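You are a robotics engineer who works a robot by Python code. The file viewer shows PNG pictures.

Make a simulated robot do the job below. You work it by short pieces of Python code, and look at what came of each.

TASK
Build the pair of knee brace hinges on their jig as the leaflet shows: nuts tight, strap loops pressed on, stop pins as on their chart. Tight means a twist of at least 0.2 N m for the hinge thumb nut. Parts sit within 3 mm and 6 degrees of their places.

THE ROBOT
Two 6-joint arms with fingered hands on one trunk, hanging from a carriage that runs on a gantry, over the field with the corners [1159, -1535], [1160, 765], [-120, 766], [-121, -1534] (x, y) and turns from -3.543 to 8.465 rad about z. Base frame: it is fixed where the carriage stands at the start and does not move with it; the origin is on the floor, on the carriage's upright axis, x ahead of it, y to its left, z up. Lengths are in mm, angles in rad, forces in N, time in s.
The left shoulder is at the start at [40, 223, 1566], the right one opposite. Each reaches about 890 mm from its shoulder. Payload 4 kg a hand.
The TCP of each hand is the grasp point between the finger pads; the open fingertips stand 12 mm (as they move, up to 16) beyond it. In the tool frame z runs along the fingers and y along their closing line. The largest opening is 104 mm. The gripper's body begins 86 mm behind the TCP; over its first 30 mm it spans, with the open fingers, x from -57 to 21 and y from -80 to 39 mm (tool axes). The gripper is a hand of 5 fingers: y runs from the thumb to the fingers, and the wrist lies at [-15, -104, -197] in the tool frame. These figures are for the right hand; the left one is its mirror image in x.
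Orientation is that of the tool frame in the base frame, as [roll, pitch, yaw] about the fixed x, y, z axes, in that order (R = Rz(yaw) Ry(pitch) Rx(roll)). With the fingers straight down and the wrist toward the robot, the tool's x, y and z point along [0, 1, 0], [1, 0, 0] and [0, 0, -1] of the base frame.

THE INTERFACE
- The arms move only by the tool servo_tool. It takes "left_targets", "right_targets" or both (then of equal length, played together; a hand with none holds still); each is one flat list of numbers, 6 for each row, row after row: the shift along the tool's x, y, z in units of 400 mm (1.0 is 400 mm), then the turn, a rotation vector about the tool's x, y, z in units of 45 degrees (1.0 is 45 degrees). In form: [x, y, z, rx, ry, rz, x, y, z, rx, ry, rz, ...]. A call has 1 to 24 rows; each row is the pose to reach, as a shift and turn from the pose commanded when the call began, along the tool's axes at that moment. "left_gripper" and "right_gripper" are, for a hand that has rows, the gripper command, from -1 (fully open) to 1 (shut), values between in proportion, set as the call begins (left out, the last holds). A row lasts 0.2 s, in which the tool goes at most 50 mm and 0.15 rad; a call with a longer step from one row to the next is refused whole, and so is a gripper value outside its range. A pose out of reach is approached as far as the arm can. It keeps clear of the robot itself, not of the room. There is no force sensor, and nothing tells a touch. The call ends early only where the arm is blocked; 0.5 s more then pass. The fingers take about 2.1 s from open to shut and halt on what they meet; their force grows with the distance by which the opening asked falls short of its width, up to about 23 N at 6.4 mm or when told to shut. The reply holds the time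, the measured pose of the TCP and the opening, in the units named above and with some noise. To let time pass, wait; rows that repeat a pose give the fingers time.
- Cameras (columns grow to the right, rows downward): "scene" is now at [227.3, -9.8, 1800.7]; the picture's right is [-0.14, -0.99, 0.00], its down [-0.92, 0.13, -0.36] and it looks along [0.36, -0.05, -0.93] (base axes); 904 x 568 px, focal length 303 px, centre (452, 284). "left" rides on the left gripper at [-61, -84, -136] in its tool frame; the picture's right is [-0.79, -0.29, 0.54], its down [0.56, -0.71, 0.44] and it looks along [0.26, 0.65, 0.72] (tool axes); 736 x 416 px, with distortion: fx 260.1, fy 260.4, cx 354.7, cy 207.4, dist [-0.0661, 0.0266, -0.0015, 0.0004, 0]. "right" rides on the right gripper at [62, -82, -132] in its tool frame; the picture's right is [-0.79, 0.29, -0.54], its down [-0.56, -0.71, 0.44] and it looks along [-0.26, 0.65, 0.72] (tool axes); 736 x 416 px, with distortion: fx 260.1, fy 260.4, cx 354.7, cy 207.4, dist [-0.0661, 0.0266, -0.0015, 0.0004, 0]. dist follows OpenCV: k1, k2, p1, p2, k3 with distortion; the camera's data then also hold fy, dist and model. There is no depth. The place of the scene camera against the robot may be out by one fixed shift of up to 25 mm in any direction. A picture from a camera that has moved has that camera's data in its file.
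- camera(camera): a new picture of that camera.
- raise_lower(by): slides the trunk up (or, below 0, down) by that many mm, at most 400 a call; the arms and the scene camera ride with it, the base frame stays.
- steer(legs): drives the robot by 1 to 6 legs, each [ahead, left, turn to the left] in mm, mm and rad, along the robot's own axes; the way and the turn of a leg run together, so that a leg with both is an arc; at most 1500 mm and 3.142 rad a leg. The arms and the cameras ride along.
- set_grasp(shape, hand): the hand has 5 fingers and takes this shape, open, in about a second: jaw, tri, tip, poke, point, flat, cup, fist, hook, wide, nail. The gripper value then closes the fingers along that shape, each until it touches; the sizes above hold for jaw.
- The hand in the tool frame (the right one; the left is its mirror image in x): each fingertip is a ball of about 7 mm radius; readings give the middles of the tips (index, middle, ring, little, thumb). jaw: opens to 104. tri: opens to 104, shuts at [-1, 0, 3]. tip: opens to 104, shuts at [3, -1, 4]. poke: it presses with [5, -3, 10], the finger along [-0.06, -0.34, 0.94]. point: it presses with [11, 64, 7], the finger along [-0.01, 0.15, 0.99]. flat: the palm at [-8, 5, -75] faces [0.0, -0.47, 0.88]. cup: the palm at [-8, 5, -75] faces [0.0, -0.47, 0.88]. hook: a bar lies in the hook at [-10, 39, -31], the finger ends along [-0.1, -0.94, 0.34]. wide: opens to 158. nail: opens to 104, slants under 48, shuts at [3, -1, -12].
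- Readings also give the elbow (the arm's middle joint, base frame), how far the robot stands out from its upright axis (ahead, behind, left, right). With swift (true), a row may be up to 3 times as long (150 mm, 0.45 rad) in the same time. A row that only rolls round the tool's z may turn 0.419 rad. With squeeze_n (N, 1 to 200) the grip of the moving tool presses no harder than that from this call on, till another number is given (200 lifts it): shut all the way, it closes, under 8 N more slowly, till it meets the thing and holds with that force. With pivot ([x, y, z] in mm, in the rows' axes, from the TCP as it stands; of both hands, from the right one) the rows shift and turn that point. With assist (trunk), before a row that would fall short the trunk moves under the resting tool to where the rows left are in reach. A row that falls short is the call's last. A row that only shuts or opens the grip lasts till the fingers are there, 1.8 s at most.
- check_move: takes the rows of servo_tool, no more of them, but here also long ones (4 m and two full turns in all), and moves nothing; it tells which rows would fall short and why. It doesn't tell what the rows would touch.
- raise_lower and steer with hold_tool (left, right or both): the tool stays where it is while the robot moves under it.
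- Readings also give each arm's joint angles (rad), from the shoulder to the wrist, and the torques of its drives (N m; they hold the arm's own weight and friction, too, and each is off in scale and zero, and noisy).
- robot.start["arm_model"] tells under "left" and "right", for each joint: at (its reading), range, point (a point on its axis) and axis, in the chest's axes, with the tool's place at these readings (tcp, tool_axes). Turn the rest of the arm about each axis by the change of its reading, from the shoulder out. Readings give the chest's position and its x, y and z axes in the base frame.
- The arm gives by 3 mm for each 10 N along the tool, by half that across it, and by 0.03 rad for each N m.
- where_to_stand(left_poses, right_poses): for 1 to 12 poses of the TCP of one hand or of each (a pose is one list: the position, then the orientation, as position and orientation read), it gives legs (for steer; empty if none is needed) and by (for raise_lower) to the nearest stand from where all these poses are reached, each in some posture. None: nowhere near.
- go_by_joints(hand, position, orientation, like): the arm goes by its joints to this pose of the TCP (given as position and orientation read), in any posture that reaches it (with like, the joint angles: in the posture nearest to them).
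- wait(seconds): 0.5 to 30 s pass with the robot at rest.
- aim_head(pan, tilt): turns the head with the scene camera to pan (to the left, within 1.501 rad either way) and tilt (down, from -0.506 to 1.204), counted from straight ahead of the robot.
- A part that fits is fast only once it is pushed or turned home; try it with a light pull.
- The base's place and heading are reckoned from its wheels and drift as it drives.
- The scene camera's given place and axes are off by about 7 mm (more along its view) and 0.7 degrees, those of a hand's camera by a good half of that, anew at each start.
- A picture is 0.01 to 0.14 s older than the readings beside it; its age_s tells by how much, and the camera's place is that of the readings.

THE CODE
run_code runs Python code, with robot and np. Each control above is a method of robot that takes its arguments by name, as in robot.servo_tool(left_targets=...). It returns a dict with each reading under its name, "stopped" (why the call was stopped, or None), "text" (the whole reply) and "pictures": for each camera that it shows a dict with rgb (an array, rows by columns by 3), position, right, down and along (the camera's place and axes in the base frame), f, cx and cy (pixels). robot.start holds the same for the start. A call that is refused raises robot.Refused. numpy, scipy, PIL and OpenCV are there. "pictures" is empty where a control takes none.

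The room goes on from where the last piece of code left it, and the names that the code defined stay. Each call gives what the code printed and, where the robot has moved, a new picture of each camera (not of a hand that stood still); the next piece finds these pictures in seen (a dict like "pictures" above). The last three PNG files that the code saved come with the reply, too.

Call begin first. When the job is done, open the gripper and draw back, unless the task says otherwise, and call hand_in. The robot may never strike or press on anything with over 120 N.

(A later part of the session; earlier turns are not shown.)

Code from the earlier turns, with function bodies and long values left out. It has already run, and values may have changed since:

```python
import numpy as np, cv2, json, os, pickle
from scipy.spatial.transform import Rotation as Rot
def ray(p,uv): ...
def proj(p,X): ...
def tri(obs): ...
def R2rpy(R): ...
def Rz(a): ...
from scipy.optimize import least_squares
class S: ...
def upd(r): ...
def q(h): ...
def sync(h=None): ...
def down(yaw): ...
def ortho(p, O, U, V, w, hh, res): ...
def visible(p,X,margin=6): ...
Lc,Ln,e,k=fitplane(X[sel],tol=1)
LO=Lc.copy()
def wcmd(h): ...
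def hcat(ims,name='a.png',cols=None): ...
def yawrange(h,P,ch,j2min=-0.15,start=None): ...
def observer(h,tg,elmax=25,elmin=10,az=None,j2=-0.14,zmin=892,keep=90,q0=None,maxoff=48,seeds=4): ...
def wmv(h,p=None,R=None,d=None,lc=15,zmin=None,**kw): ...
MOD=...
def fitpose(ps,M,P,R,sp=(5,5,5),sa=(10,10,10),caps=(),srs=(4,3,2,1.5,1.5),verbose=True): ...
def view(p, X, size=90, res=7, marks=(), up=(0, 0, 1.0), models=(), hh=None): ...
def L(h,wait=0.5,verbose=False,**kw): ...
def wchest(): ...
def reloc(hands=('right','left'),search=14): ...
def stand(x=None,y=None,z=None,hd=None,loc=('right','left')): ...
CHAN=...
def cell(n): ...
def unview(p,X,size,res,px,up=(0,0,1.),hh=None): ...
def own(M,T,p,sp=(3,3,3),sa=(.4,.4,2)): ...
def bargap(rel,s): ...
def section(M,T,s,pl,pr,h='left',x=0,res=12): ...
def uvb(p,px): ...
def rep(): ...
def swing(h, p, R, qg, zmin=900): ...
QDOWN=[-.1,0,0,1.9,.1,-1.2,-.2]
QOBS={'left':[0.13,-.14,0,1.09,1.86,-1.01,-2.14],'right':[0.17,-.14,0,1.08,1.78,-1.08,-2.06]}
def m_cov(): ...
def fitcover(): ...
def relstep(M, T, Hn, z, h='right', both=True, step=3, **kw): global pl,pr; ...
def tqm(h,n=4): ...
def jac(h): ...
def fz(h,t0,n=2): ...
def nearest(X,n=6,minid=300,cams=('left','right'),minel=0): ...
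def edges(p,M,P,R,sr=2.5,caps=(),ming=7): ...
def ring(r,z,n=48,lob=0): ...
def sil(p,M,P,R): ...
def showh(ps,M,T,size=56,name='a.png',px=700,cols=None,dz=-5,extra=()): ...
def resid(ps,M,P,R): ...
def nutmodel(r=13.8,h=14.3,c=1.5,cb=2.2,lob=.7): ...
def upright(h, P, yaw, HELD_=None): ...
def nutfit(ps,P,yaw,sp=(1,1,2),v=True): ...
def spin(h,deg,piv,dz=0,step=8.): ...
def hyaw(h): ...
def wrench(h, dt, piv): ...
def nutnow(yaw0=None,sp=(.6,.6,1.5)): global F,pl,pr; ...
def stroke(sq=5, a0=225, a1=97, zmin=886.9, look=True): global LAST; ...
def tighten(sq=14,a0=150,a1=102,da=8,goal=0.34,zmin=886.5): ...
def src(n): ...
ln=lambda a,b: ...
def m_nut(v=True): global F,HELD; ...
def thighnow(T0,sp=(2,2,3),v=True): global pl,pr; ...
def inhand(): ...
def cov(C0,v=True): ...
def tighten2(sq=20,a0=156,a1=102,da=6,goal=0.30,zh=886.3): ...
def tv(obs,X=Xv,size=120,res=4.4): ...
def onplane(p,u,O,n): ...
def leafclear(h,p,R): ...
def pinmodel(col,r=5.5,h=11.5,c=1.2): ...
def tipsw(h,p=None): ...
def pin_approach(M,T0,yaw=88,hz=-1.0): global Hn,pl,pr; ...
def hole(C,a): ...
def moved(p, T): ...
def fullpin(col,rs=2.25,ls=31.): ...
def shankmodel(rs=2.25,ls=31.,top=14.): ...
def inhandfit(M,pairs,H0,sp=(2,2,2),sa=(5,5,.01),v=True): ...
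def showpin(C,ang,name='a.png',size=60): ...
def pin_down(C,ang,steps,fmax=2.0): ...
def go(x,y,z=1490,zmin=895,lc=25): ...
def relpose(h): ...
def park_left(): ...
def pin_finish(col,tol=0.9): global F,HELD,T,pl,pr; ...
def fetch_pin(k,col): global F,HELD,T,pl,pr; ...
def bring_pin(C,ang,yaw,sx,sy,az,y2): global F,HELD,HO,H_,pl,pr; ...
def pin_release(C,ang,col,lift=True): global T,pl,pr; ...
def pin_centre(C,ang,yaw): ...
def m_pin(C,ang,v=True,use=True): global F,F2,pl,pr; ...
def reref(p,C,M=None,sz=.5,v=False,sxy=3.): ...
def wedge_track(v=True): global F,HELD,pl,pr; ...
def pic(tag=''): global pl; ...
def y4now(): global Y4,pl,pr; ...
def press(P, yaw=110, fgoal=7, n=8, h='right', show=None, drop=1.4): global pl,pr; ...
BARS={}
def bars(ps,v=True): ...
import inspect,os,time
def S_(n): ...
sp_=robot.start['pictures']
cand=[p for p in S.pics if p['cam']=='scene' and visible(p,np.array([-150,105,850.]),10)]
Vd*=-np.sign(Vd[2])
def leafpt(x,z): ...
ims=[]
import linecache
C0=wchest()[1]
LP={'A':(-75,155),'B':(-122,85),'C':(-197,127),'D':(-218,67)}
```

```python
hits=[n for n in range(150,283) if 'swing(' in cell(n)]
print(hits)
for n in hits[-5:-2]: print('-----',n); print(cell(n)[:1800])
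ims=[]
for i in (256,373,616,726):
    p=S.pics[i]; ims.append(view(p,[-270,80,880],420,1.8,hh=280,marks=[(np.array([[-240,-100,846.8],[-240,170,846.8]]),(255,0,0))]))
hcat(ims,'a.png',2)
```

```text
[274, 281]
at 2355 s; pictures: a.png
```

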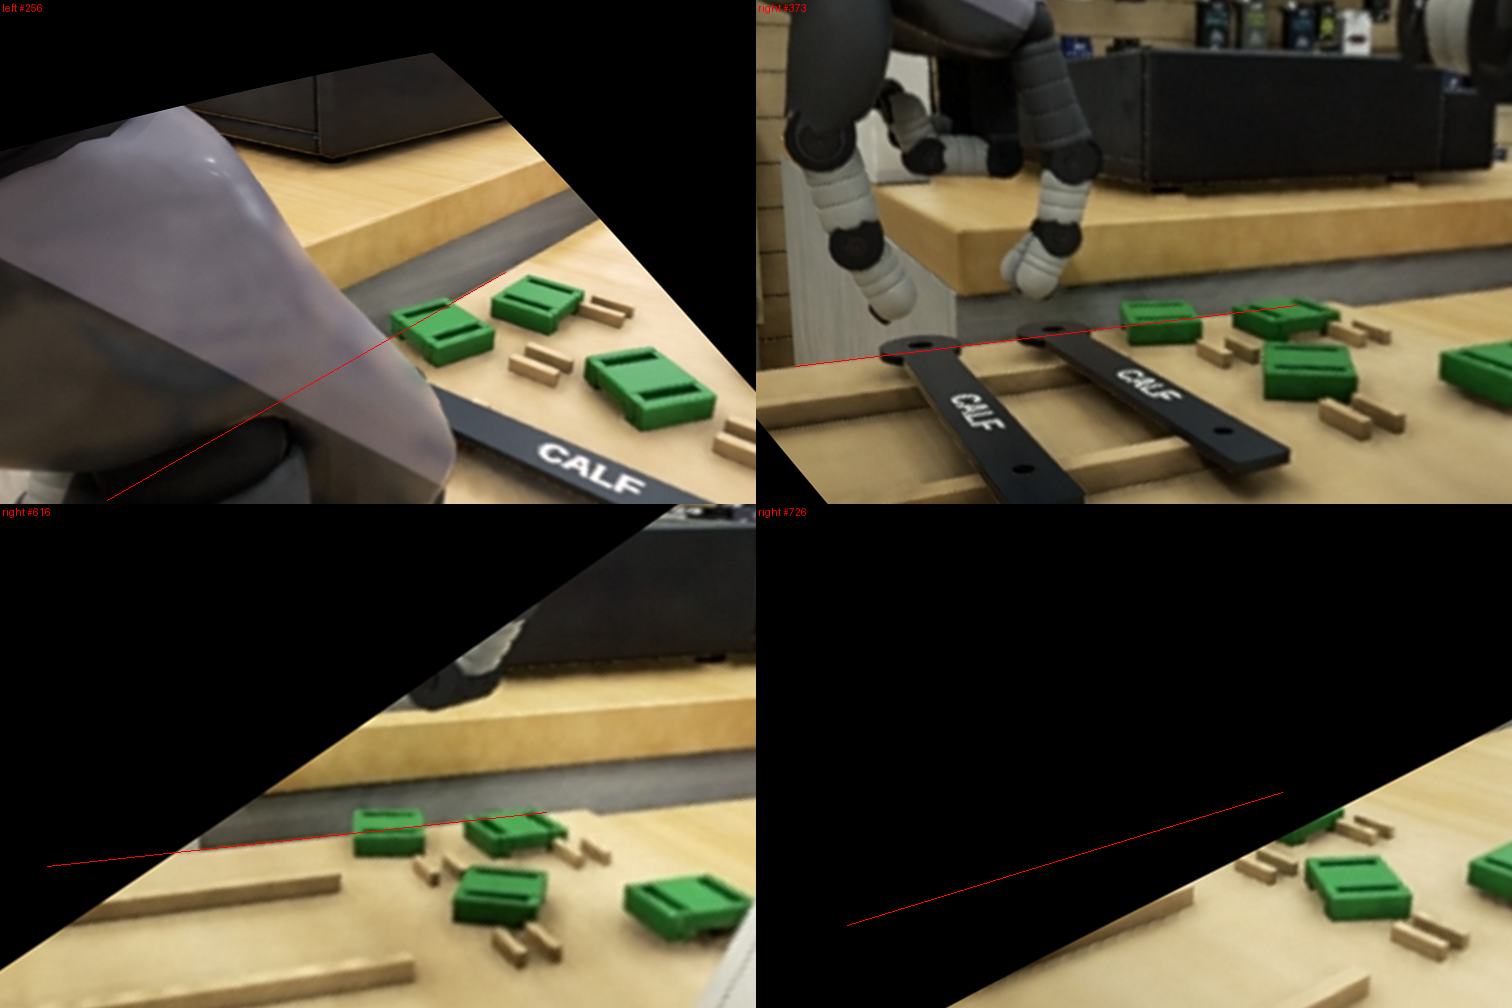

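```python
X_=[-270,80,880]
def uv_(i,px): return unview(S.pics[i],X_,420,1.8,px,hh=280)
def plane_(i,a,b):
    p=S.pics[i]; n=np.cross(ray(p,uv_(i,a)),ray(p,uv_(i,b))); return p['position'],n/np.linalg.norm(n)
def hit_(i,px,pl_):
    p=S.pics[i]; v=ray(p,uv_(i,px)); o=p['position']; return o+v*((pl_[0]-o)@pl_[1])/(v@pl_[1])
top_=plane_(256,(305,247),(543,160)); bot_=plane_(256,(335,293),(570,188))
print('top corner',hit_(373,(201,232),top_),'top far',hit_(373,(750,206),top_))
print('bottom corner',hit_(373,(201,294),bot_),hit_(373,(750,256),bot_))
print('device corner',tri([(S.pics[256],uv_(256,(320,158))),(S.pics[373],uv_(373,(388,182)))]))
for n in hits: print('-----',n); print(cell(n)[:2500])
```

```text
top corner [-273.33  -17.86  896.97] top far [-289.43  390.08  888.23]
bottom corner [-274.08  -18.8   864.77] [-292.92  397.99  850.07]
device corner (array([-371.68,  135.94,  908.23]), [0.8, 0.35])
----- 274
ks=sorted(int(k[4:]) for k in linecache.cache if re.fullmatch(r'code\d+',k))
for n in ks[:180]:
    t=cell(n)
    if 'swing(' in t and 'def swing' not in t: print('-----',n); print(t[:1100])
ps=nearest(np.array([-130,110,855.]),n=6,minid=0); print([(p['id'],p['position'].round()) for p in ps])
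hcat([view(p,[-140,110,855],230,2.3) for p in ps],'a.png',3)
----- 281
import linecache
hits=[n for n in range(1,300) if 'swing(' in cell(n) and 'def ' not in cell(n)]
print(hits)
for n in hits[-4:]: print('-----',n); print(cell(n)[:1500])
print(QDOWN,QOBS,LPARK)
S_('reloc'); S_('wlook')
at 2355 s; pictures: none, as the robot has not moved
```

```python
sync(); print(wcmd('left')[0],wcmd('right')[0])
stand(200,-571,1530,loc=())
print(wcmd('left')[0],wcmd('right')[0])
swing('left',[-150,-130,1030],down(100),QDOWN,zmin=920)
upd(robot.set_grasp(shape='tri',hand='left')); sync('left')
print(q('left'),q('right'))
```

```text
[ 29.87 -77.44 977.62] [ 215.73 -119.1   983.12]
stand [ 199.05 -571.38 1529.62] hd 89.34
[ 291.27  -74.76 1018.62] [ 477.73 -118.12 1025.02]
swing left [ 20.   923.09 170.17  -0.15   0.26]
[-0.16  0.24  0.    1.9   0.07 -1.11  0.29] [-0.07  0.08  0.    1.88  0.19 -1.17 -0.17]
at 2365 s; pictures: scene, right, left
```

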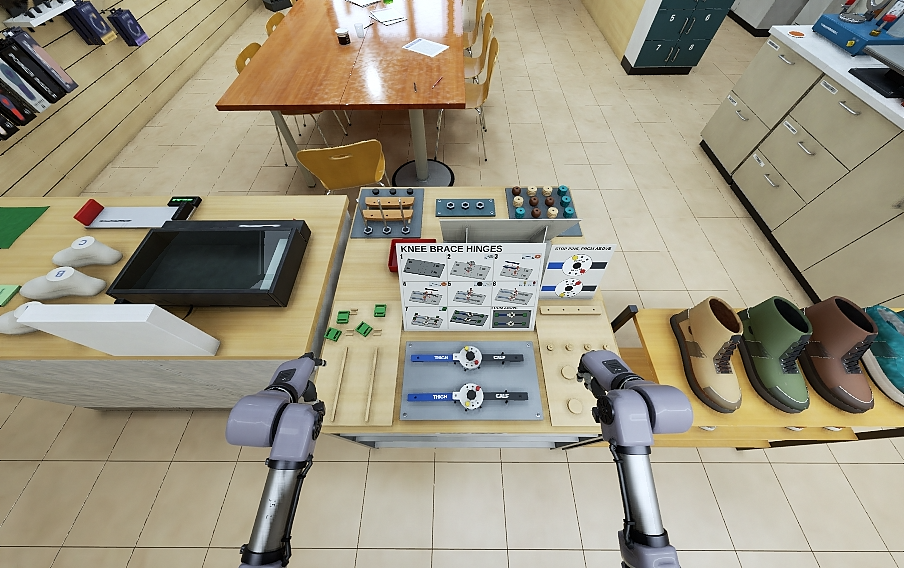

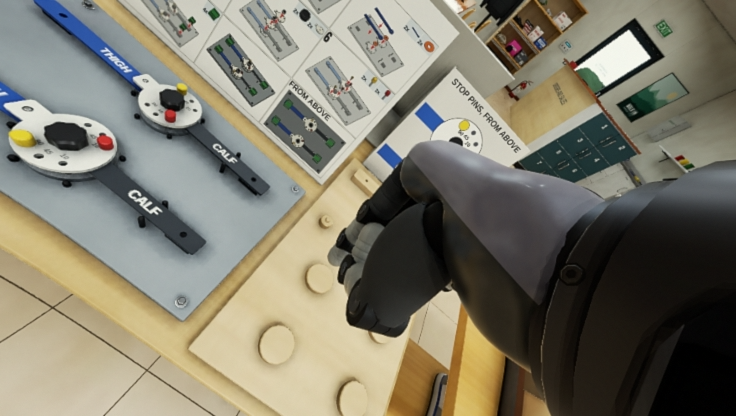

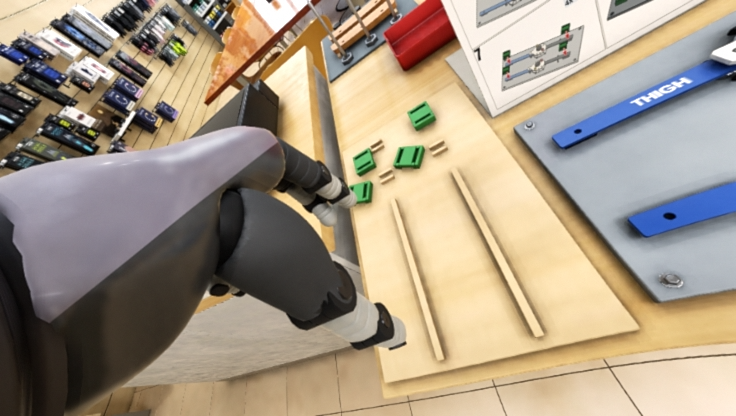

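```python
reloc()
wmv('right',[440,-90,900],down(100),zmin=880); pa=L('right')
wmv('right',[440,30,905],down(105),zmin=880); pb=L('right')
print(pa['nlm'],pb['nlm'])
bars([pa,pb])
hcat([view(p,[358,y,868],110,6,models=[(MOD['calf'],*BARS[(n,'calf')])]) for p in (pa,pb) for n,y in(('far',-14),('near',-125))],'a.png',2)
```

```text
reloc right n 79 med 0.04 dp [-1.01  1.23  0.01] [-0.01  0.07  0.01]
  WB yaw -0.04 shift at the jig [-0.85  1.68 -0.57] chest [ 199.72 -569.6  1530.33]
38 39
far thigh [220.56 -13.09 863.07] [ 0.29 -0.32 -0.74] hole [ 62.58 -11.06 862.19] n [6, 0]
far calf [221.05 -12.85 868.45] [-1.46  0.01 -0.43] hole [358.74 -13.89 868.43] n [81, 86]
near thigh [ 219.72 -124.89  863.  ] [-1.69 -0.2   0.91] hole [  61.74 -127.41  862.45] n [0, 0]
near calf [ 220.32 -124.25  867.89] [-0.57  0.38  0.21] hole [ 358.02 -123.75  866.97] n [83, 0]
at 2370 s; pictures: scene, right, left, a.png
```

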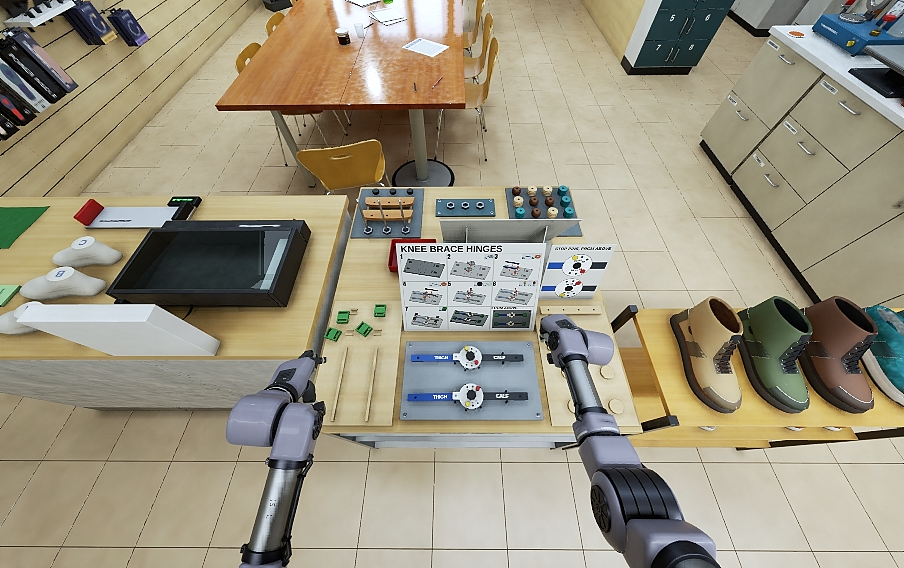

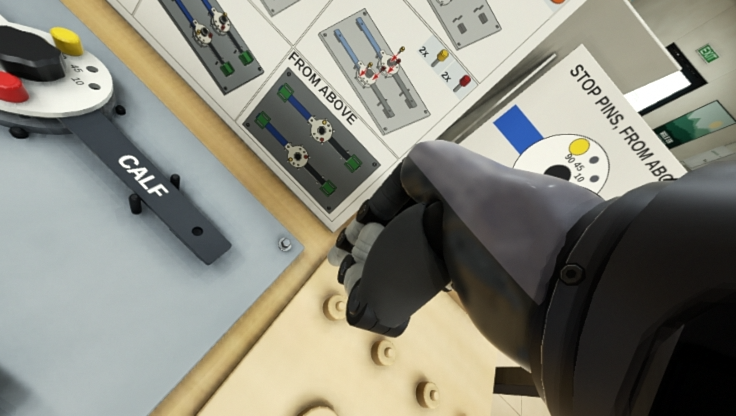

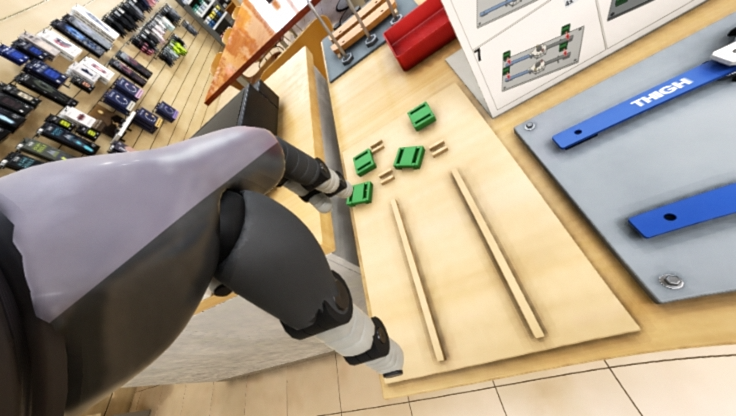

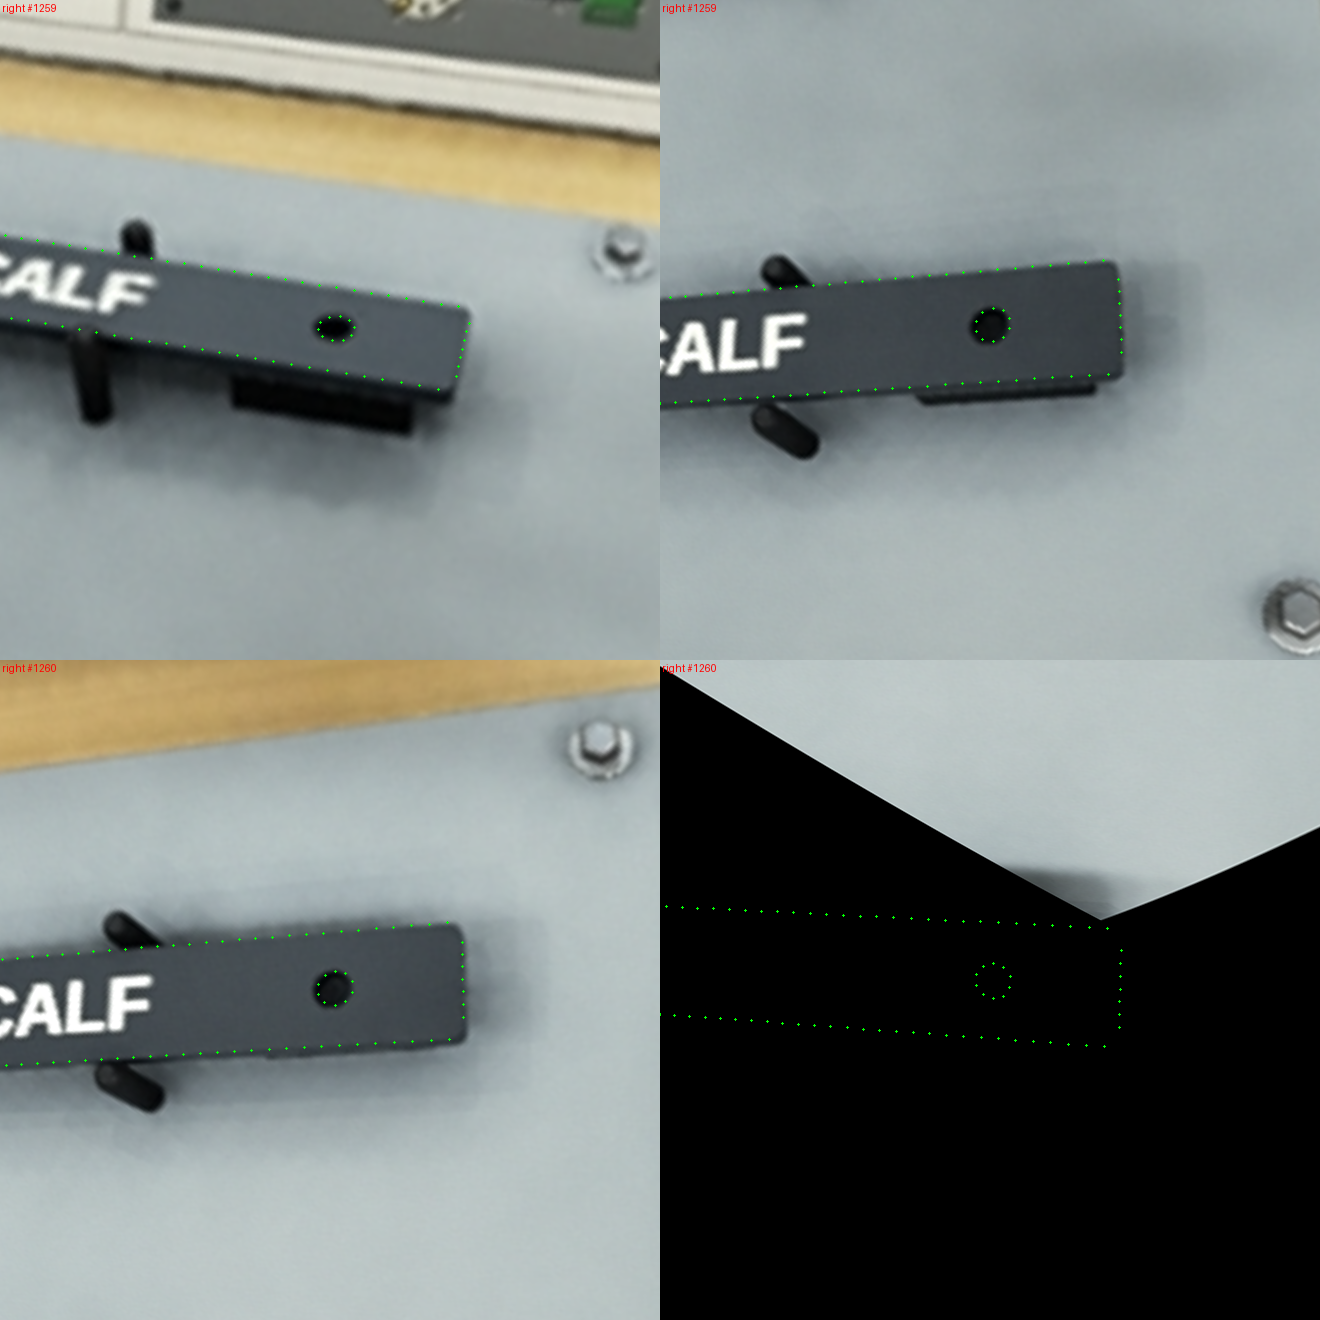

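```python
wmv('right',[420,-120,1020],down(100),zmin=880)
upd(robot.set_grasp(shape='fist',hand='right')); upd(robot.wait(seconds=1)); sync('right')
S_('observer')
p_,R_=observer('right',[-130,-90,897],zmin=942,maxoff=42,az=(160,3),elmax=24,q0=QOBS['right'],seeds=1)
```

```text
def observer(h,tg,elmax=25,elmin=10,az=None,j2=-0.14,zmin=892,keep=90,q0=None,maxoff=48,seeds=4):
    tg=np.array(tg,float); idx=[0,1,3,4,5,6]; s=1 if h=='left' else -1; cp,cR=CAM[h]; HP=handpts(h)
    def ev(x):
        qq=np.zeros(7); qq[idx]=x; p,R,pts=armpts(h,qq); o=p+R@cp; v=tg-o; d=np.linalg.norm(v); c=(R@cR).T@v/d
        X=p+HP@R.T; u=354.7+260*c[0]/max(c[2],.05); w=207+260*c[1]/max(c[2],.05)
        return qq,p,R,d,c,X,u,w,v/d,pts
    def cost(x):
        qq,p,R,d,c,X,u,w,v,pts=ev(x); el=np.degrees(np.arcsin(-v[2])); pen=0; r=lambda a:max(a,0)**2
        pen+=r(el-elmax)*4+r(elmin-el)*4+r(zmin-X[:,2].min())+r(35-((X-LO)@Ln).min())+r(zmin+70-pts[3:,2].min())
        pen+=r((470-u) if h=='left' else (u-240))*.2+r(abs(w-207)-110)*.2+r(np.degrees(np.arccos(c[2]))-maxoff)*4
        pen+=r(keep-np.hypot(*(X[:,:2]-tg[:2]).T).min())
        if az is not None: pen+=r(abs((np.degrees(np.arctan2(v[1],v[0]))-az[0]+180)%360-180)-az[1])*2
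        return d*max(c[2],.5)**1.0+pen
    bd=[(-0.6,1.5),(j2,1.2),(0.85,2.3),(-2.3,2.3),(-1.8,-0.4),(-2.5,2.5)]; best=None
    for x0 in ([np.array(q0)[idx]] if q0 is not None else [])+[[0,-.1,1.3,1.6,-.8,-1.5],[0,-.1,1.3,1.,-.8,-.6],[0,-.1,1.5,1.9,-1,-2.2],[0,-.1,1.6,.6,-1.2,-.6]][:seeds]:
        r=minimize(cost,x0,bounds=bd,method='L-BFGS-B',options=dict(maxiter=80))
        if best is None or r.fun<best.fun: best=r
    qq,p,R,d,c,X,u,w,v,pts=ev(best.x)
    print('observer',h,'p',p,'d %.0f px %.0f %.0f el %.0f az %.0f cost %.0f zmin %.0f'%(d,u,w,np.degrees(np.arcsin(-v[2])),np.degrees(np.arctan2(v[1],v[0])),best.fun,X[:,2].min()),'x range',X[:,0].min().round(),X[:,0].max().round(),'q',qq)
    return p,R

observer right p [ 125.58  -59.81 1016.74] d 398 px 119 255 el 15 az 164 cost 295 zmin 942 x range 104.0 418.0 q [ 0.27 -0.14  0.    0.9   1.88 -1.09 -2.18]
at 2374 s; pictures: scene, right
```

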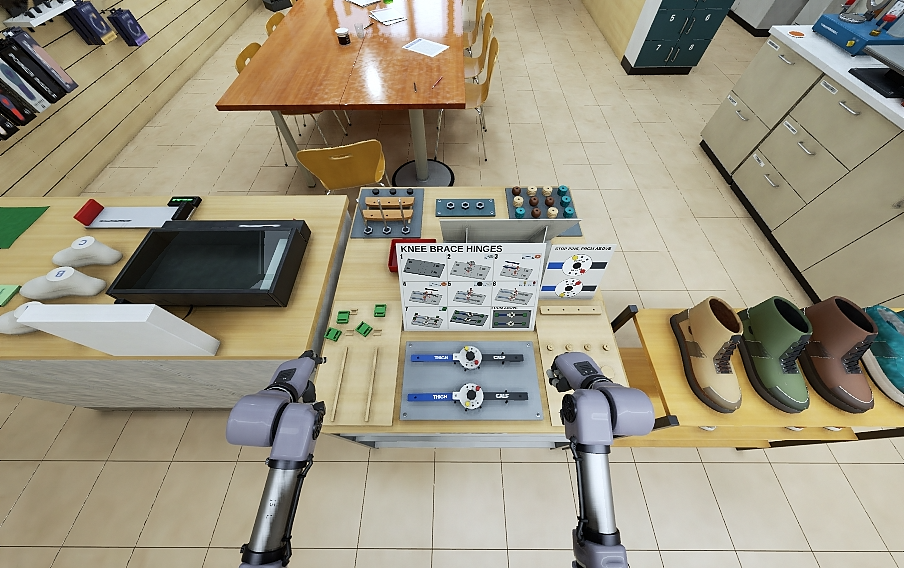

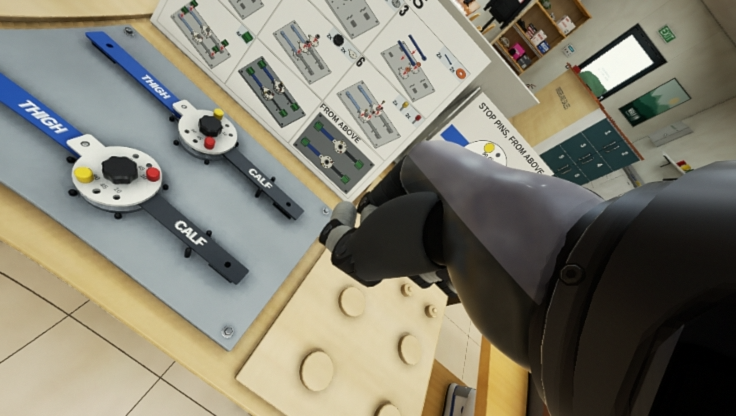

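```python
p_,R_=observer('right',[-130,-110,897],zmin=948,maxoff=42,az=(160,3),elmax=24,q0=QOBS['right'],seeds=1)
swing('right',p_,R_,QOBS['right'],zmin=935)
for stp in ((130,-420),(150,-420),(150,-380),(170,-400),(170,-360)):
    ch=(np.array([stp[0],stp[1],1490.]),C0)
    d=ch[0]-wchest()[0]
    print(stp,{k:yawrange('left',[v[0],v[1],857],ch) for k,v in LP.items()},'leaf',round(leafclear('right',wcmd('right')[0]+d,wcmd('right')[1])))
```

```text
observer right p [ 132.7   -84.1  1023.35] d 408 px 120 260 el 15 az 163 cost 303 zmin 948 x range 111.0 426.0 q [ 0.16 -0.14  0.    1.09  1.83 -1.1  -2.09]
swing right [  0.   938.54 178.9   -0.13  -0.14]
(130, -420) {'A': [[39, 109]], 'B': [[-1, 129]], 'C': [[39, 169]], 'D': [[9, 199]]} leaf 35
(150, -420) {'A': [[39, 129]], 'B': [[9, 159]], 'C': [[39, 169]], 'D': [[19, 199]]} leaf 35
(150, -380) {'A': [[19, 109]], 'B': [[-21, 149]], 'C': [[19, 189]], 'D': [[-1, 229]]} leaf 0
(170, -400) {'A': [[29, 139]], 'B': [[-1, 199]], 'C': [[39, 179]], 'D': [[9, 209]]} leaf 18
(170, -360) {'A': [[9, 129]], 'B': [[-31, 229]], 'C': [[19, 199]], 'D': [[-11, 239]]} leaf -17
at 2377 s; pictures: scene, right
```

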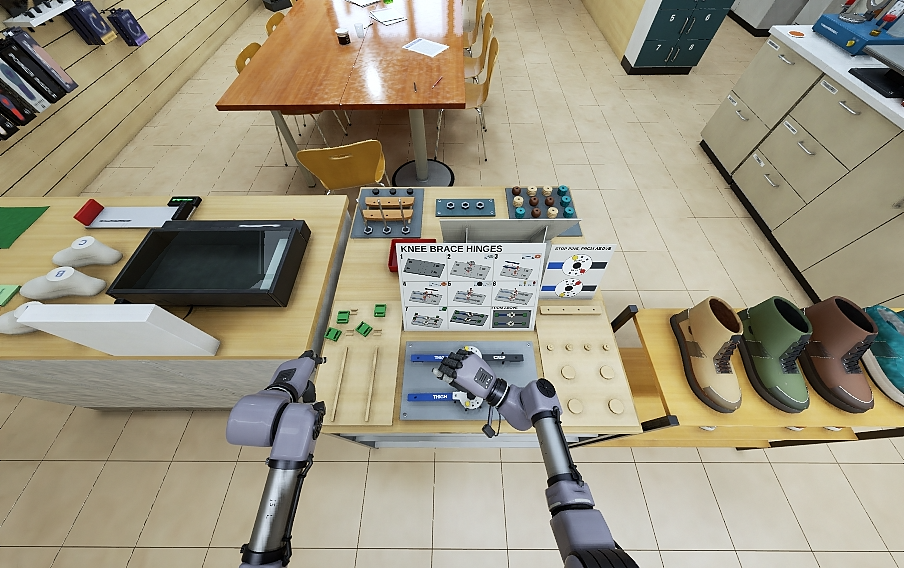

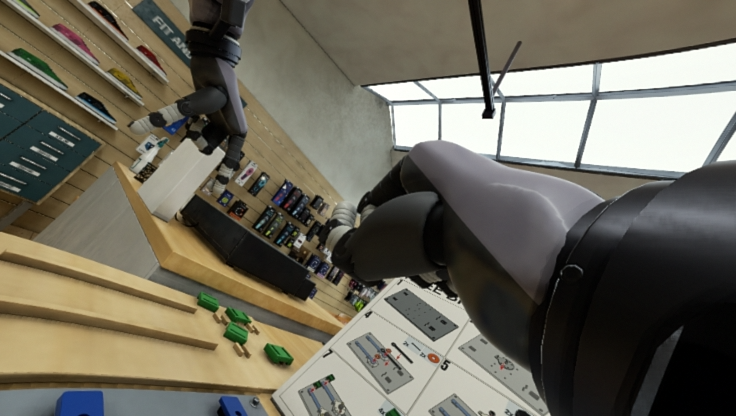

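```python
stand(150,-425,1490)
wmv('left',[-170,150,930],down(95),zmin=900); p1=L('left'); pr=L('right',0)
wmv('left',[-130,190,915],down(90),zmin=895); p2=L('left')
print(p1['nlm'],p2['nlm'],pr['nlm'],pr['position'])
hcat([view(p,[-150,105,850],240,3.2,hh=180) for p in (p1,p2,pr)],'a.png',2)
```

```text
stand [ 148.52 -424.47 1491.93] hd 89.35
RELOC FAILED
0 0 0 [195.3  -75.97 966.26]
at 2385 s; pictures: scene, right, left, a.png
```

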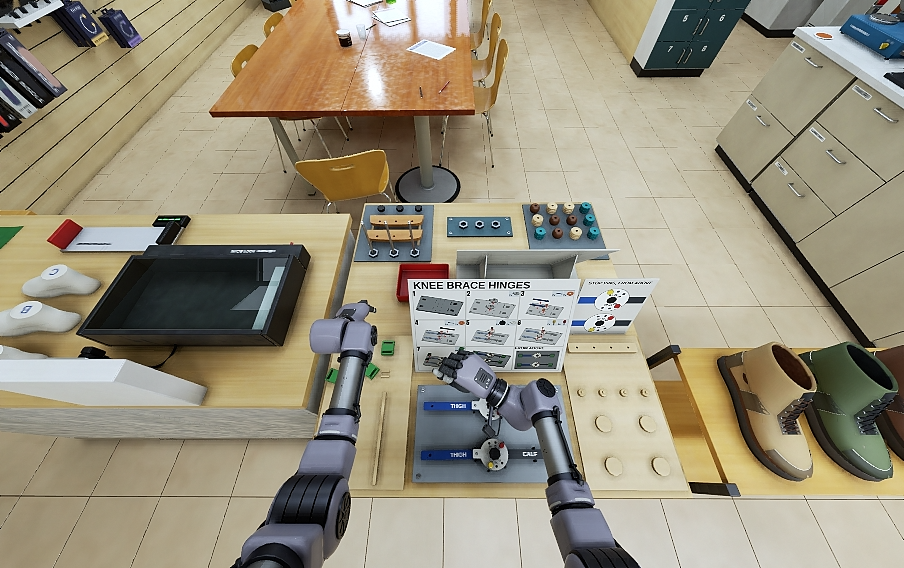

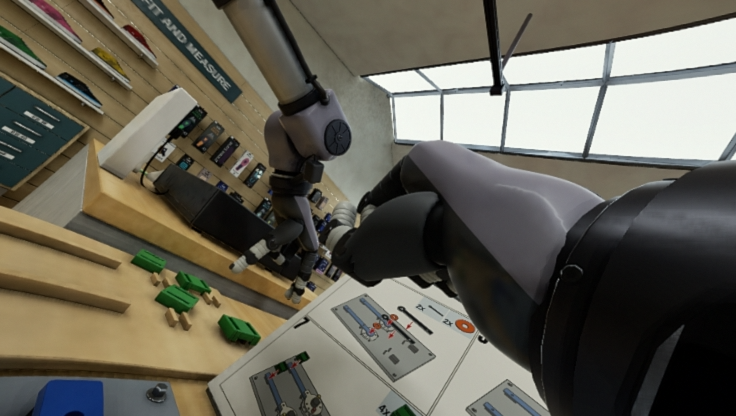

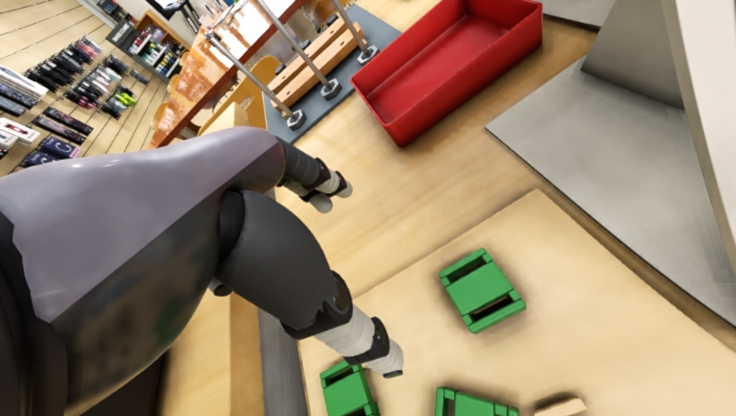

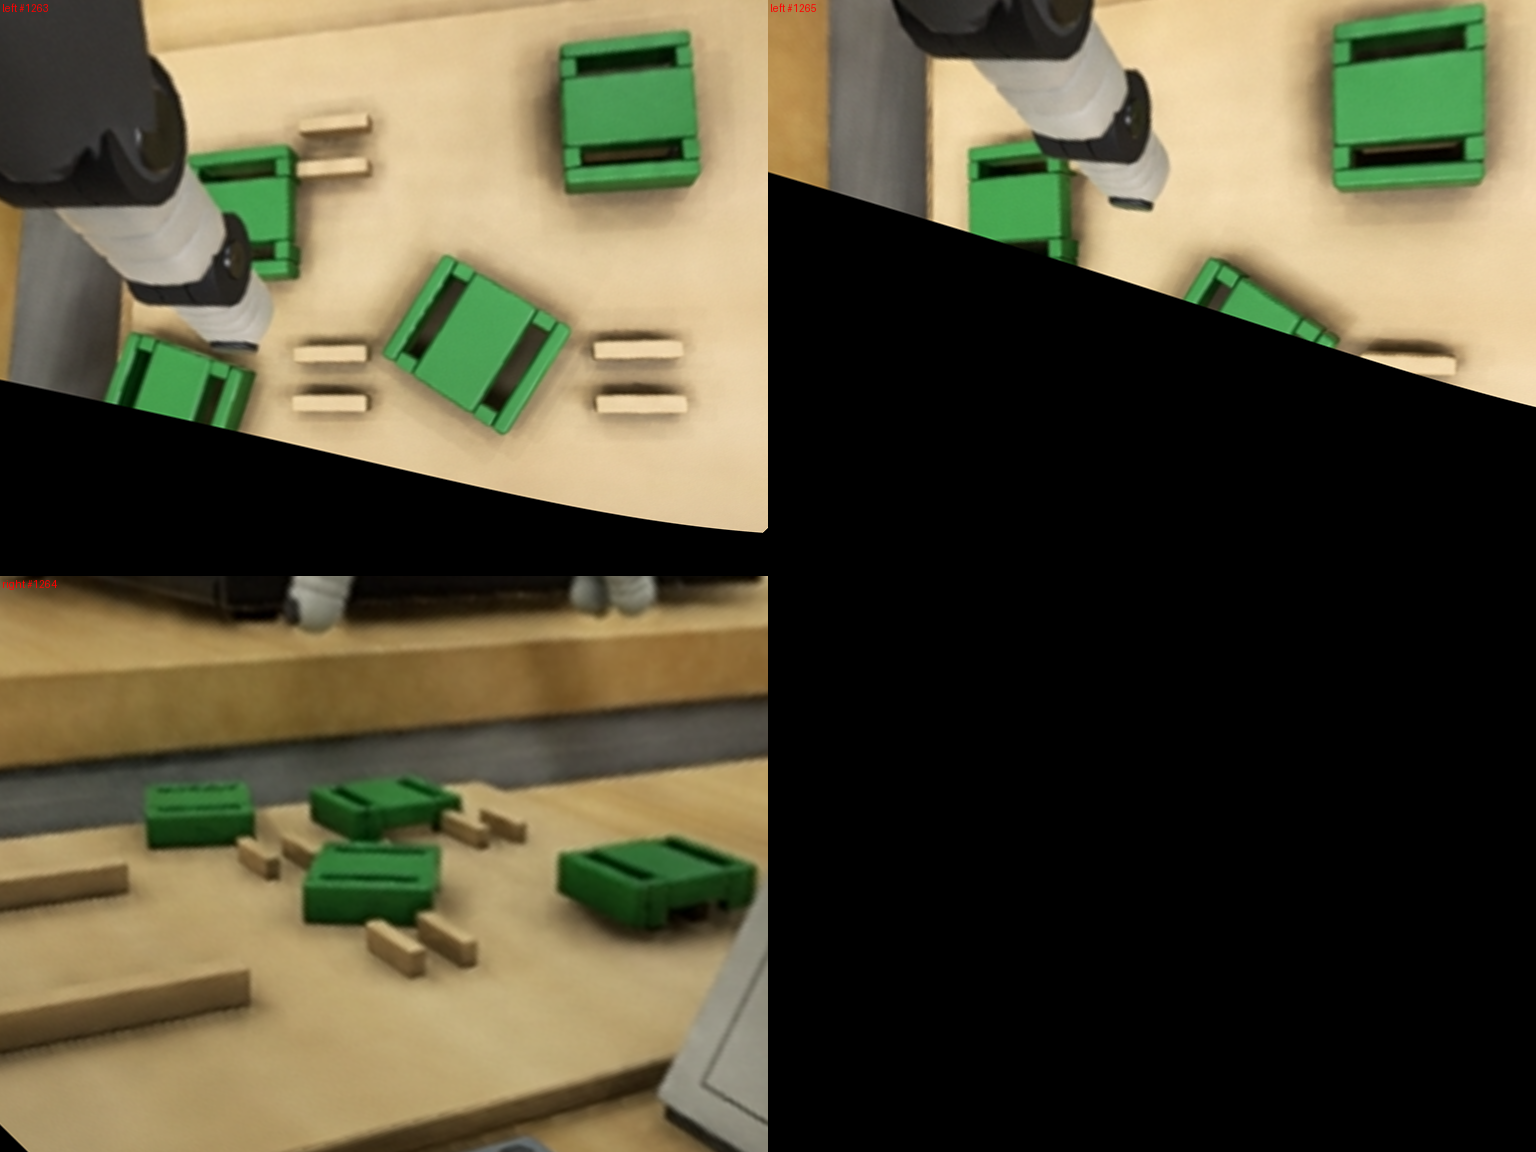

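```python
wmv('left',[-150,60,900],down(100),zmin=880); p3=L('left')
wmv('left',[-190,-10,900],down(70),zmin=880); p4=L('left')
print(p3['nlm'],p4['nlm'])
def boxV(lx,ly,h,c=0.8):
    # origin: middle of the top; chamfered corners
    out=[]
    for z,k in ((0,c),(-c,0),(-h+c,0),(-h,c)):
        for sx in(-1,1):
            for sy in(-1,1):
                out+=[[sx*(lx/2-k),sy*(ly/2-c),z],[sx*(lx/2-c),sy*(ly/2-k),z]]
    return np.array(out,float)
def loopM(lx=36,ly=44,h=11,c=0.6): return dict(V=[boxV(lx,ly,h,c)],chan='green',ming=7,gfull=20)
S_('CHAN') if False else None
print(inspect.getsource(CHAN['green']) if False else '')
MOD['loop']=loopM()
LPOS={'A':(np.array([-75,155,862.]),Rz(0)),'B':(np.array([-122,85,858.]),Rz(57)),'C':(np.array([-197,127,858.]),Rz(0)),'D':(np.array([-218,67,858.]),Rz(75))}
PS=[p1,p2,p3,p4,pr]
for k in LPOS:
    ps=[p for p in PS if visible(p,LPOS[k][0],20)]
    T=fitpose(ps,MOD['loop'],*LPOS[k],sp=(8,8,4),sa=(3,3,10),srs=(9,7,5,3,2,1.5)); LPOS[k]=T
hcat([view(p,LPOS[k][0]-[0,0,5],70,5,marks=sil(p,MOD['loop'],*LPOS[k])) for k in 'ABCD' for p in (p1,p3,p4,pr)],'a.png',4)
```

```text
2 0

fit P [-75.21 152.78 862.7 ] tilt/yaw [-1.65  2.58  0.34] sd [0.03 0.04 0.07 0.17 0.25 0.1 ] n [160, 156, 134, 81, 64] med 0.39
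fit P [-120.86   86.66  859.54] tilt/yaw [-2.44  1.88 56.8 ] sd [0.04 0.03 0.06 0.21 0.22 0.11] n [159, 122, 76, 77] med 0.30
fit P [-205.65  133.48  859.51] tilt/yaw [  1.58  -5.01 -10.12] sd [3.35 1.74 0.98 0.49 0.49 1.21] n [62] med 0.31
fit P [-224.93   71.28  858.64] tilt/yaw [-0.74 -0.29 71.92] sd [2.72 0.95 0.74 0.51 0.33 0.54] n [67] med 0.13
at 2388 s; pictures: scene, left, a.png
```

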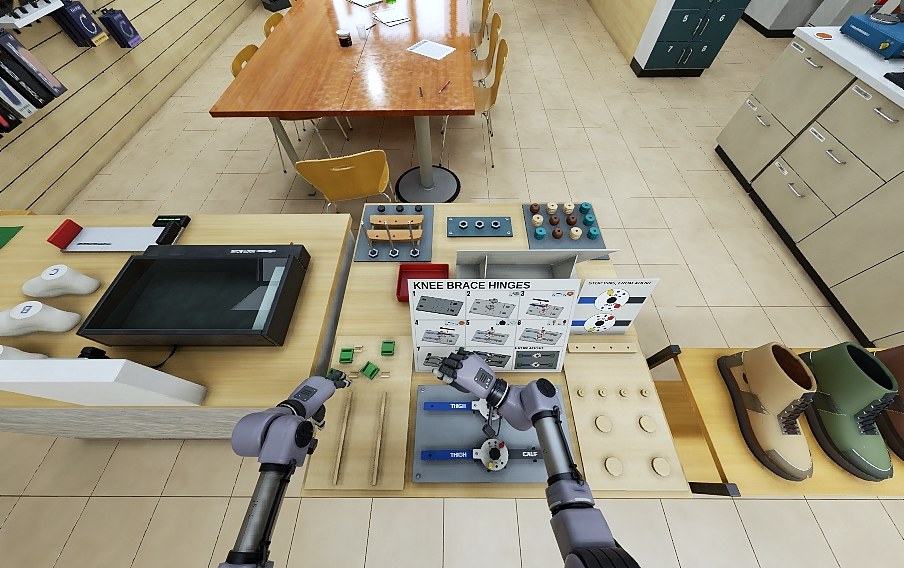

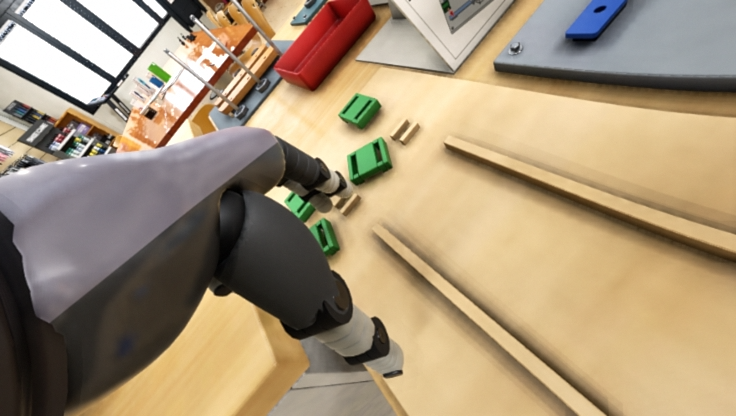

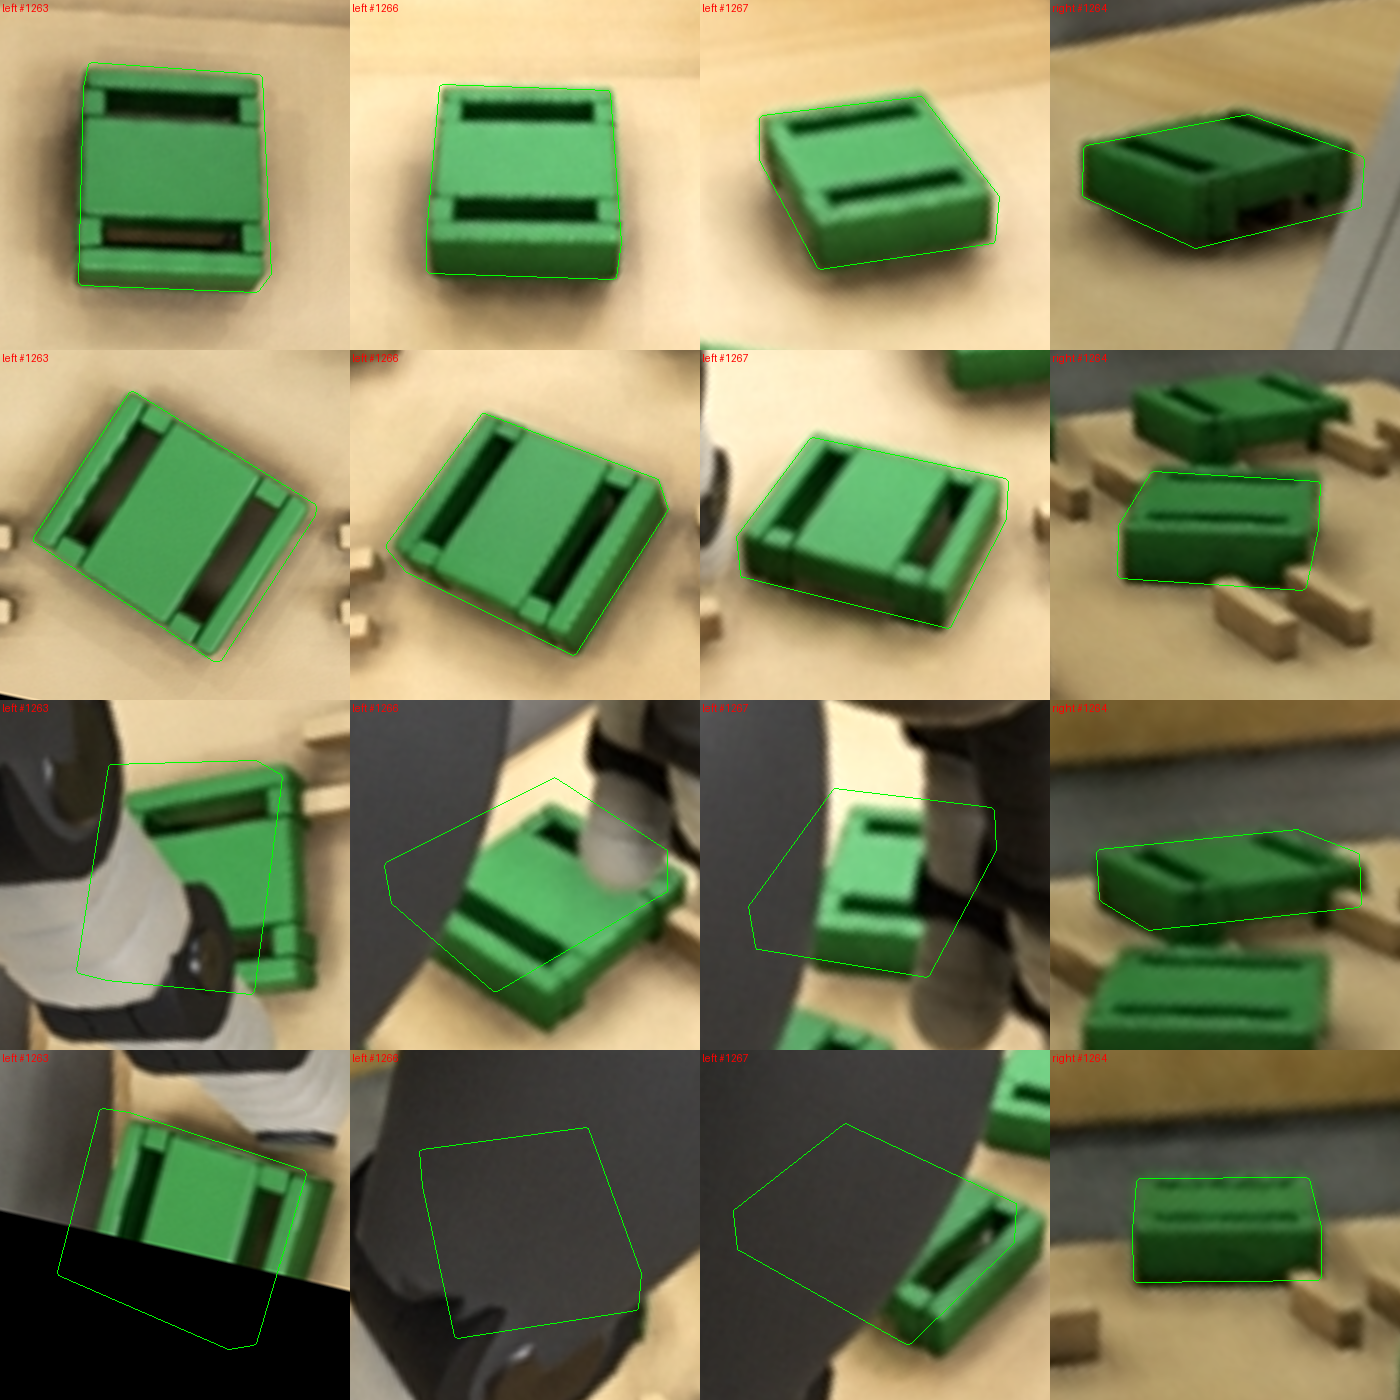

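```python
def fitdims(sets,x0,c=0.6,it=4):
    # sets: [(ps,T)], free: lx,ly,h and each pose
    dims=np.array(x0,float); Ts=[T for _,T in sets]
    for k in range(it):
        M=loopM(*dims,c); ob=[[edges(p,M,*T,2.5 if k<2 else 1.5) for p in ps] for (ps,_),T in zip(sets,Ts)]
        def f(x):
            r=[]
            for j,((ps,_),T) in enumerate(zip(sets,Ts)):
                y=x[3+6*j:9+6*j]; P=T[0]+y[:3]; R=Rot.from_rotvec(np.radians(y[3:])).as_matrix()@T[1]
                for p,(Xl,nn,u,w) in zip(ps,ob[j]):
                    if len(Xl): r.append(((proj(p,P+(Xl*(x[:3]/dims))@R.T)-u)*nn).sum(1)*w)
            return np.concatenate(r)
        s=least_squares(f,np.r_[dims,np.zeros(6*len(sets))],loss='soft_l1',f_scale=.3); x=s.x; dims=x[:3]
        Ts=[(T[0]+x[3+6*j:6+6*j],Rot.from_rotvec(np.radians(x[6+6*j:9+6*j])).as_matrix()@T[1]) for j,T in enumerate(Ts)]
        print(dims,[(T[0],np.degrees(R2rpy(T[1]))) for T in Ts],np.median(np.abs(s.fun)))
    return dims,Ts
dims,Ts=fitdims([([p1,p2,p3,p4],LPOS['A']),([p1,p3,p4],LPOS['B'])],(35,43,11))
dims,Ts=fitdims([([p1,p2,p3,p4,pr],LPOS['A']),([p1,p3,p4,pr],LPOS['B'])],(35,43,11))
M_=loopM(*dims)
hcat([view(p,T[0]-[0,0,5],60,6,marks=sil(p,M_,*T)) for T in Ts for p in (p1,p3,p4,pr)],'a.png',4)
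```

```text
[35.91 42.86  8.31] [(array([-75.39, 152.72, 860.58]), array([4.93, 2.64, 0.37])), (array([-121.48,   86.95,  858.  ]), array([-0.45, -3.42, 56.4 ]))] 0.5023692701150095
[35.97 42.87  8.13] [(array([-75.41, 152.81, 860.31]), array([5.68, 2.07, 0.28])), (array([-121.47,   86.96,  858.03]), array([-0.44, -3.24, 56.4 ]))] 0.4891585996695309
[36.09 42.96  7.23] [(array([-75.43, 152.72, 859.92]), array([6.92, 1.84, 0.25])), (array([-121.7 ,   87.02,  857.76]), array([-1.72, -4.36, 56.25]))] 0.41403431595170215
[36.09 42.99  7.06] [(array([-75.42, 152.67, 859.9 ]), array([7.22, 1.81, 0.24])), (array([-121.72,   87.04,  857.83]), array([-1.99, -4.02, 56.23]))] 0.41903018468129505
[35.64 42.51  9.68] [(array([-75.36, 152.59, 862.  ]), array([2.33, 3.19, 0.44])), (array([-121.31,   86.9 ,  859.08]), array([-0.28, -0.64, 56.66]))] 0.5628716833983318
[35.68 42.5   9.39] [(array([-75.38, 152.5 , 861.94]), array([3.07, 2.7 , 0.37])), (array([-121.28,   86.87,  858.98]), array([-0.  , -0.93, 56.63]))] 0.5806329724888442
[35.74 42.5   9.05] [(array([-75.38, 152.46, 861.7 ]), array([3.87, 2.65, 0.37])), (array([-121.41,   86.89,  858.91]), array([-0.36, -1.56, 56.55]))] 0.5351514188286767
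[35.75 42.5   8.89] [(array([-75.39, 152.42, 861.59]), array([4.07, 2.39, 0.32])), (array([-121.42,   86.9 ,  858.87]), array([-0.38, -1.63, 56.57]))] 0.5314696259879064
at 2388 s; pictures: a.png
```

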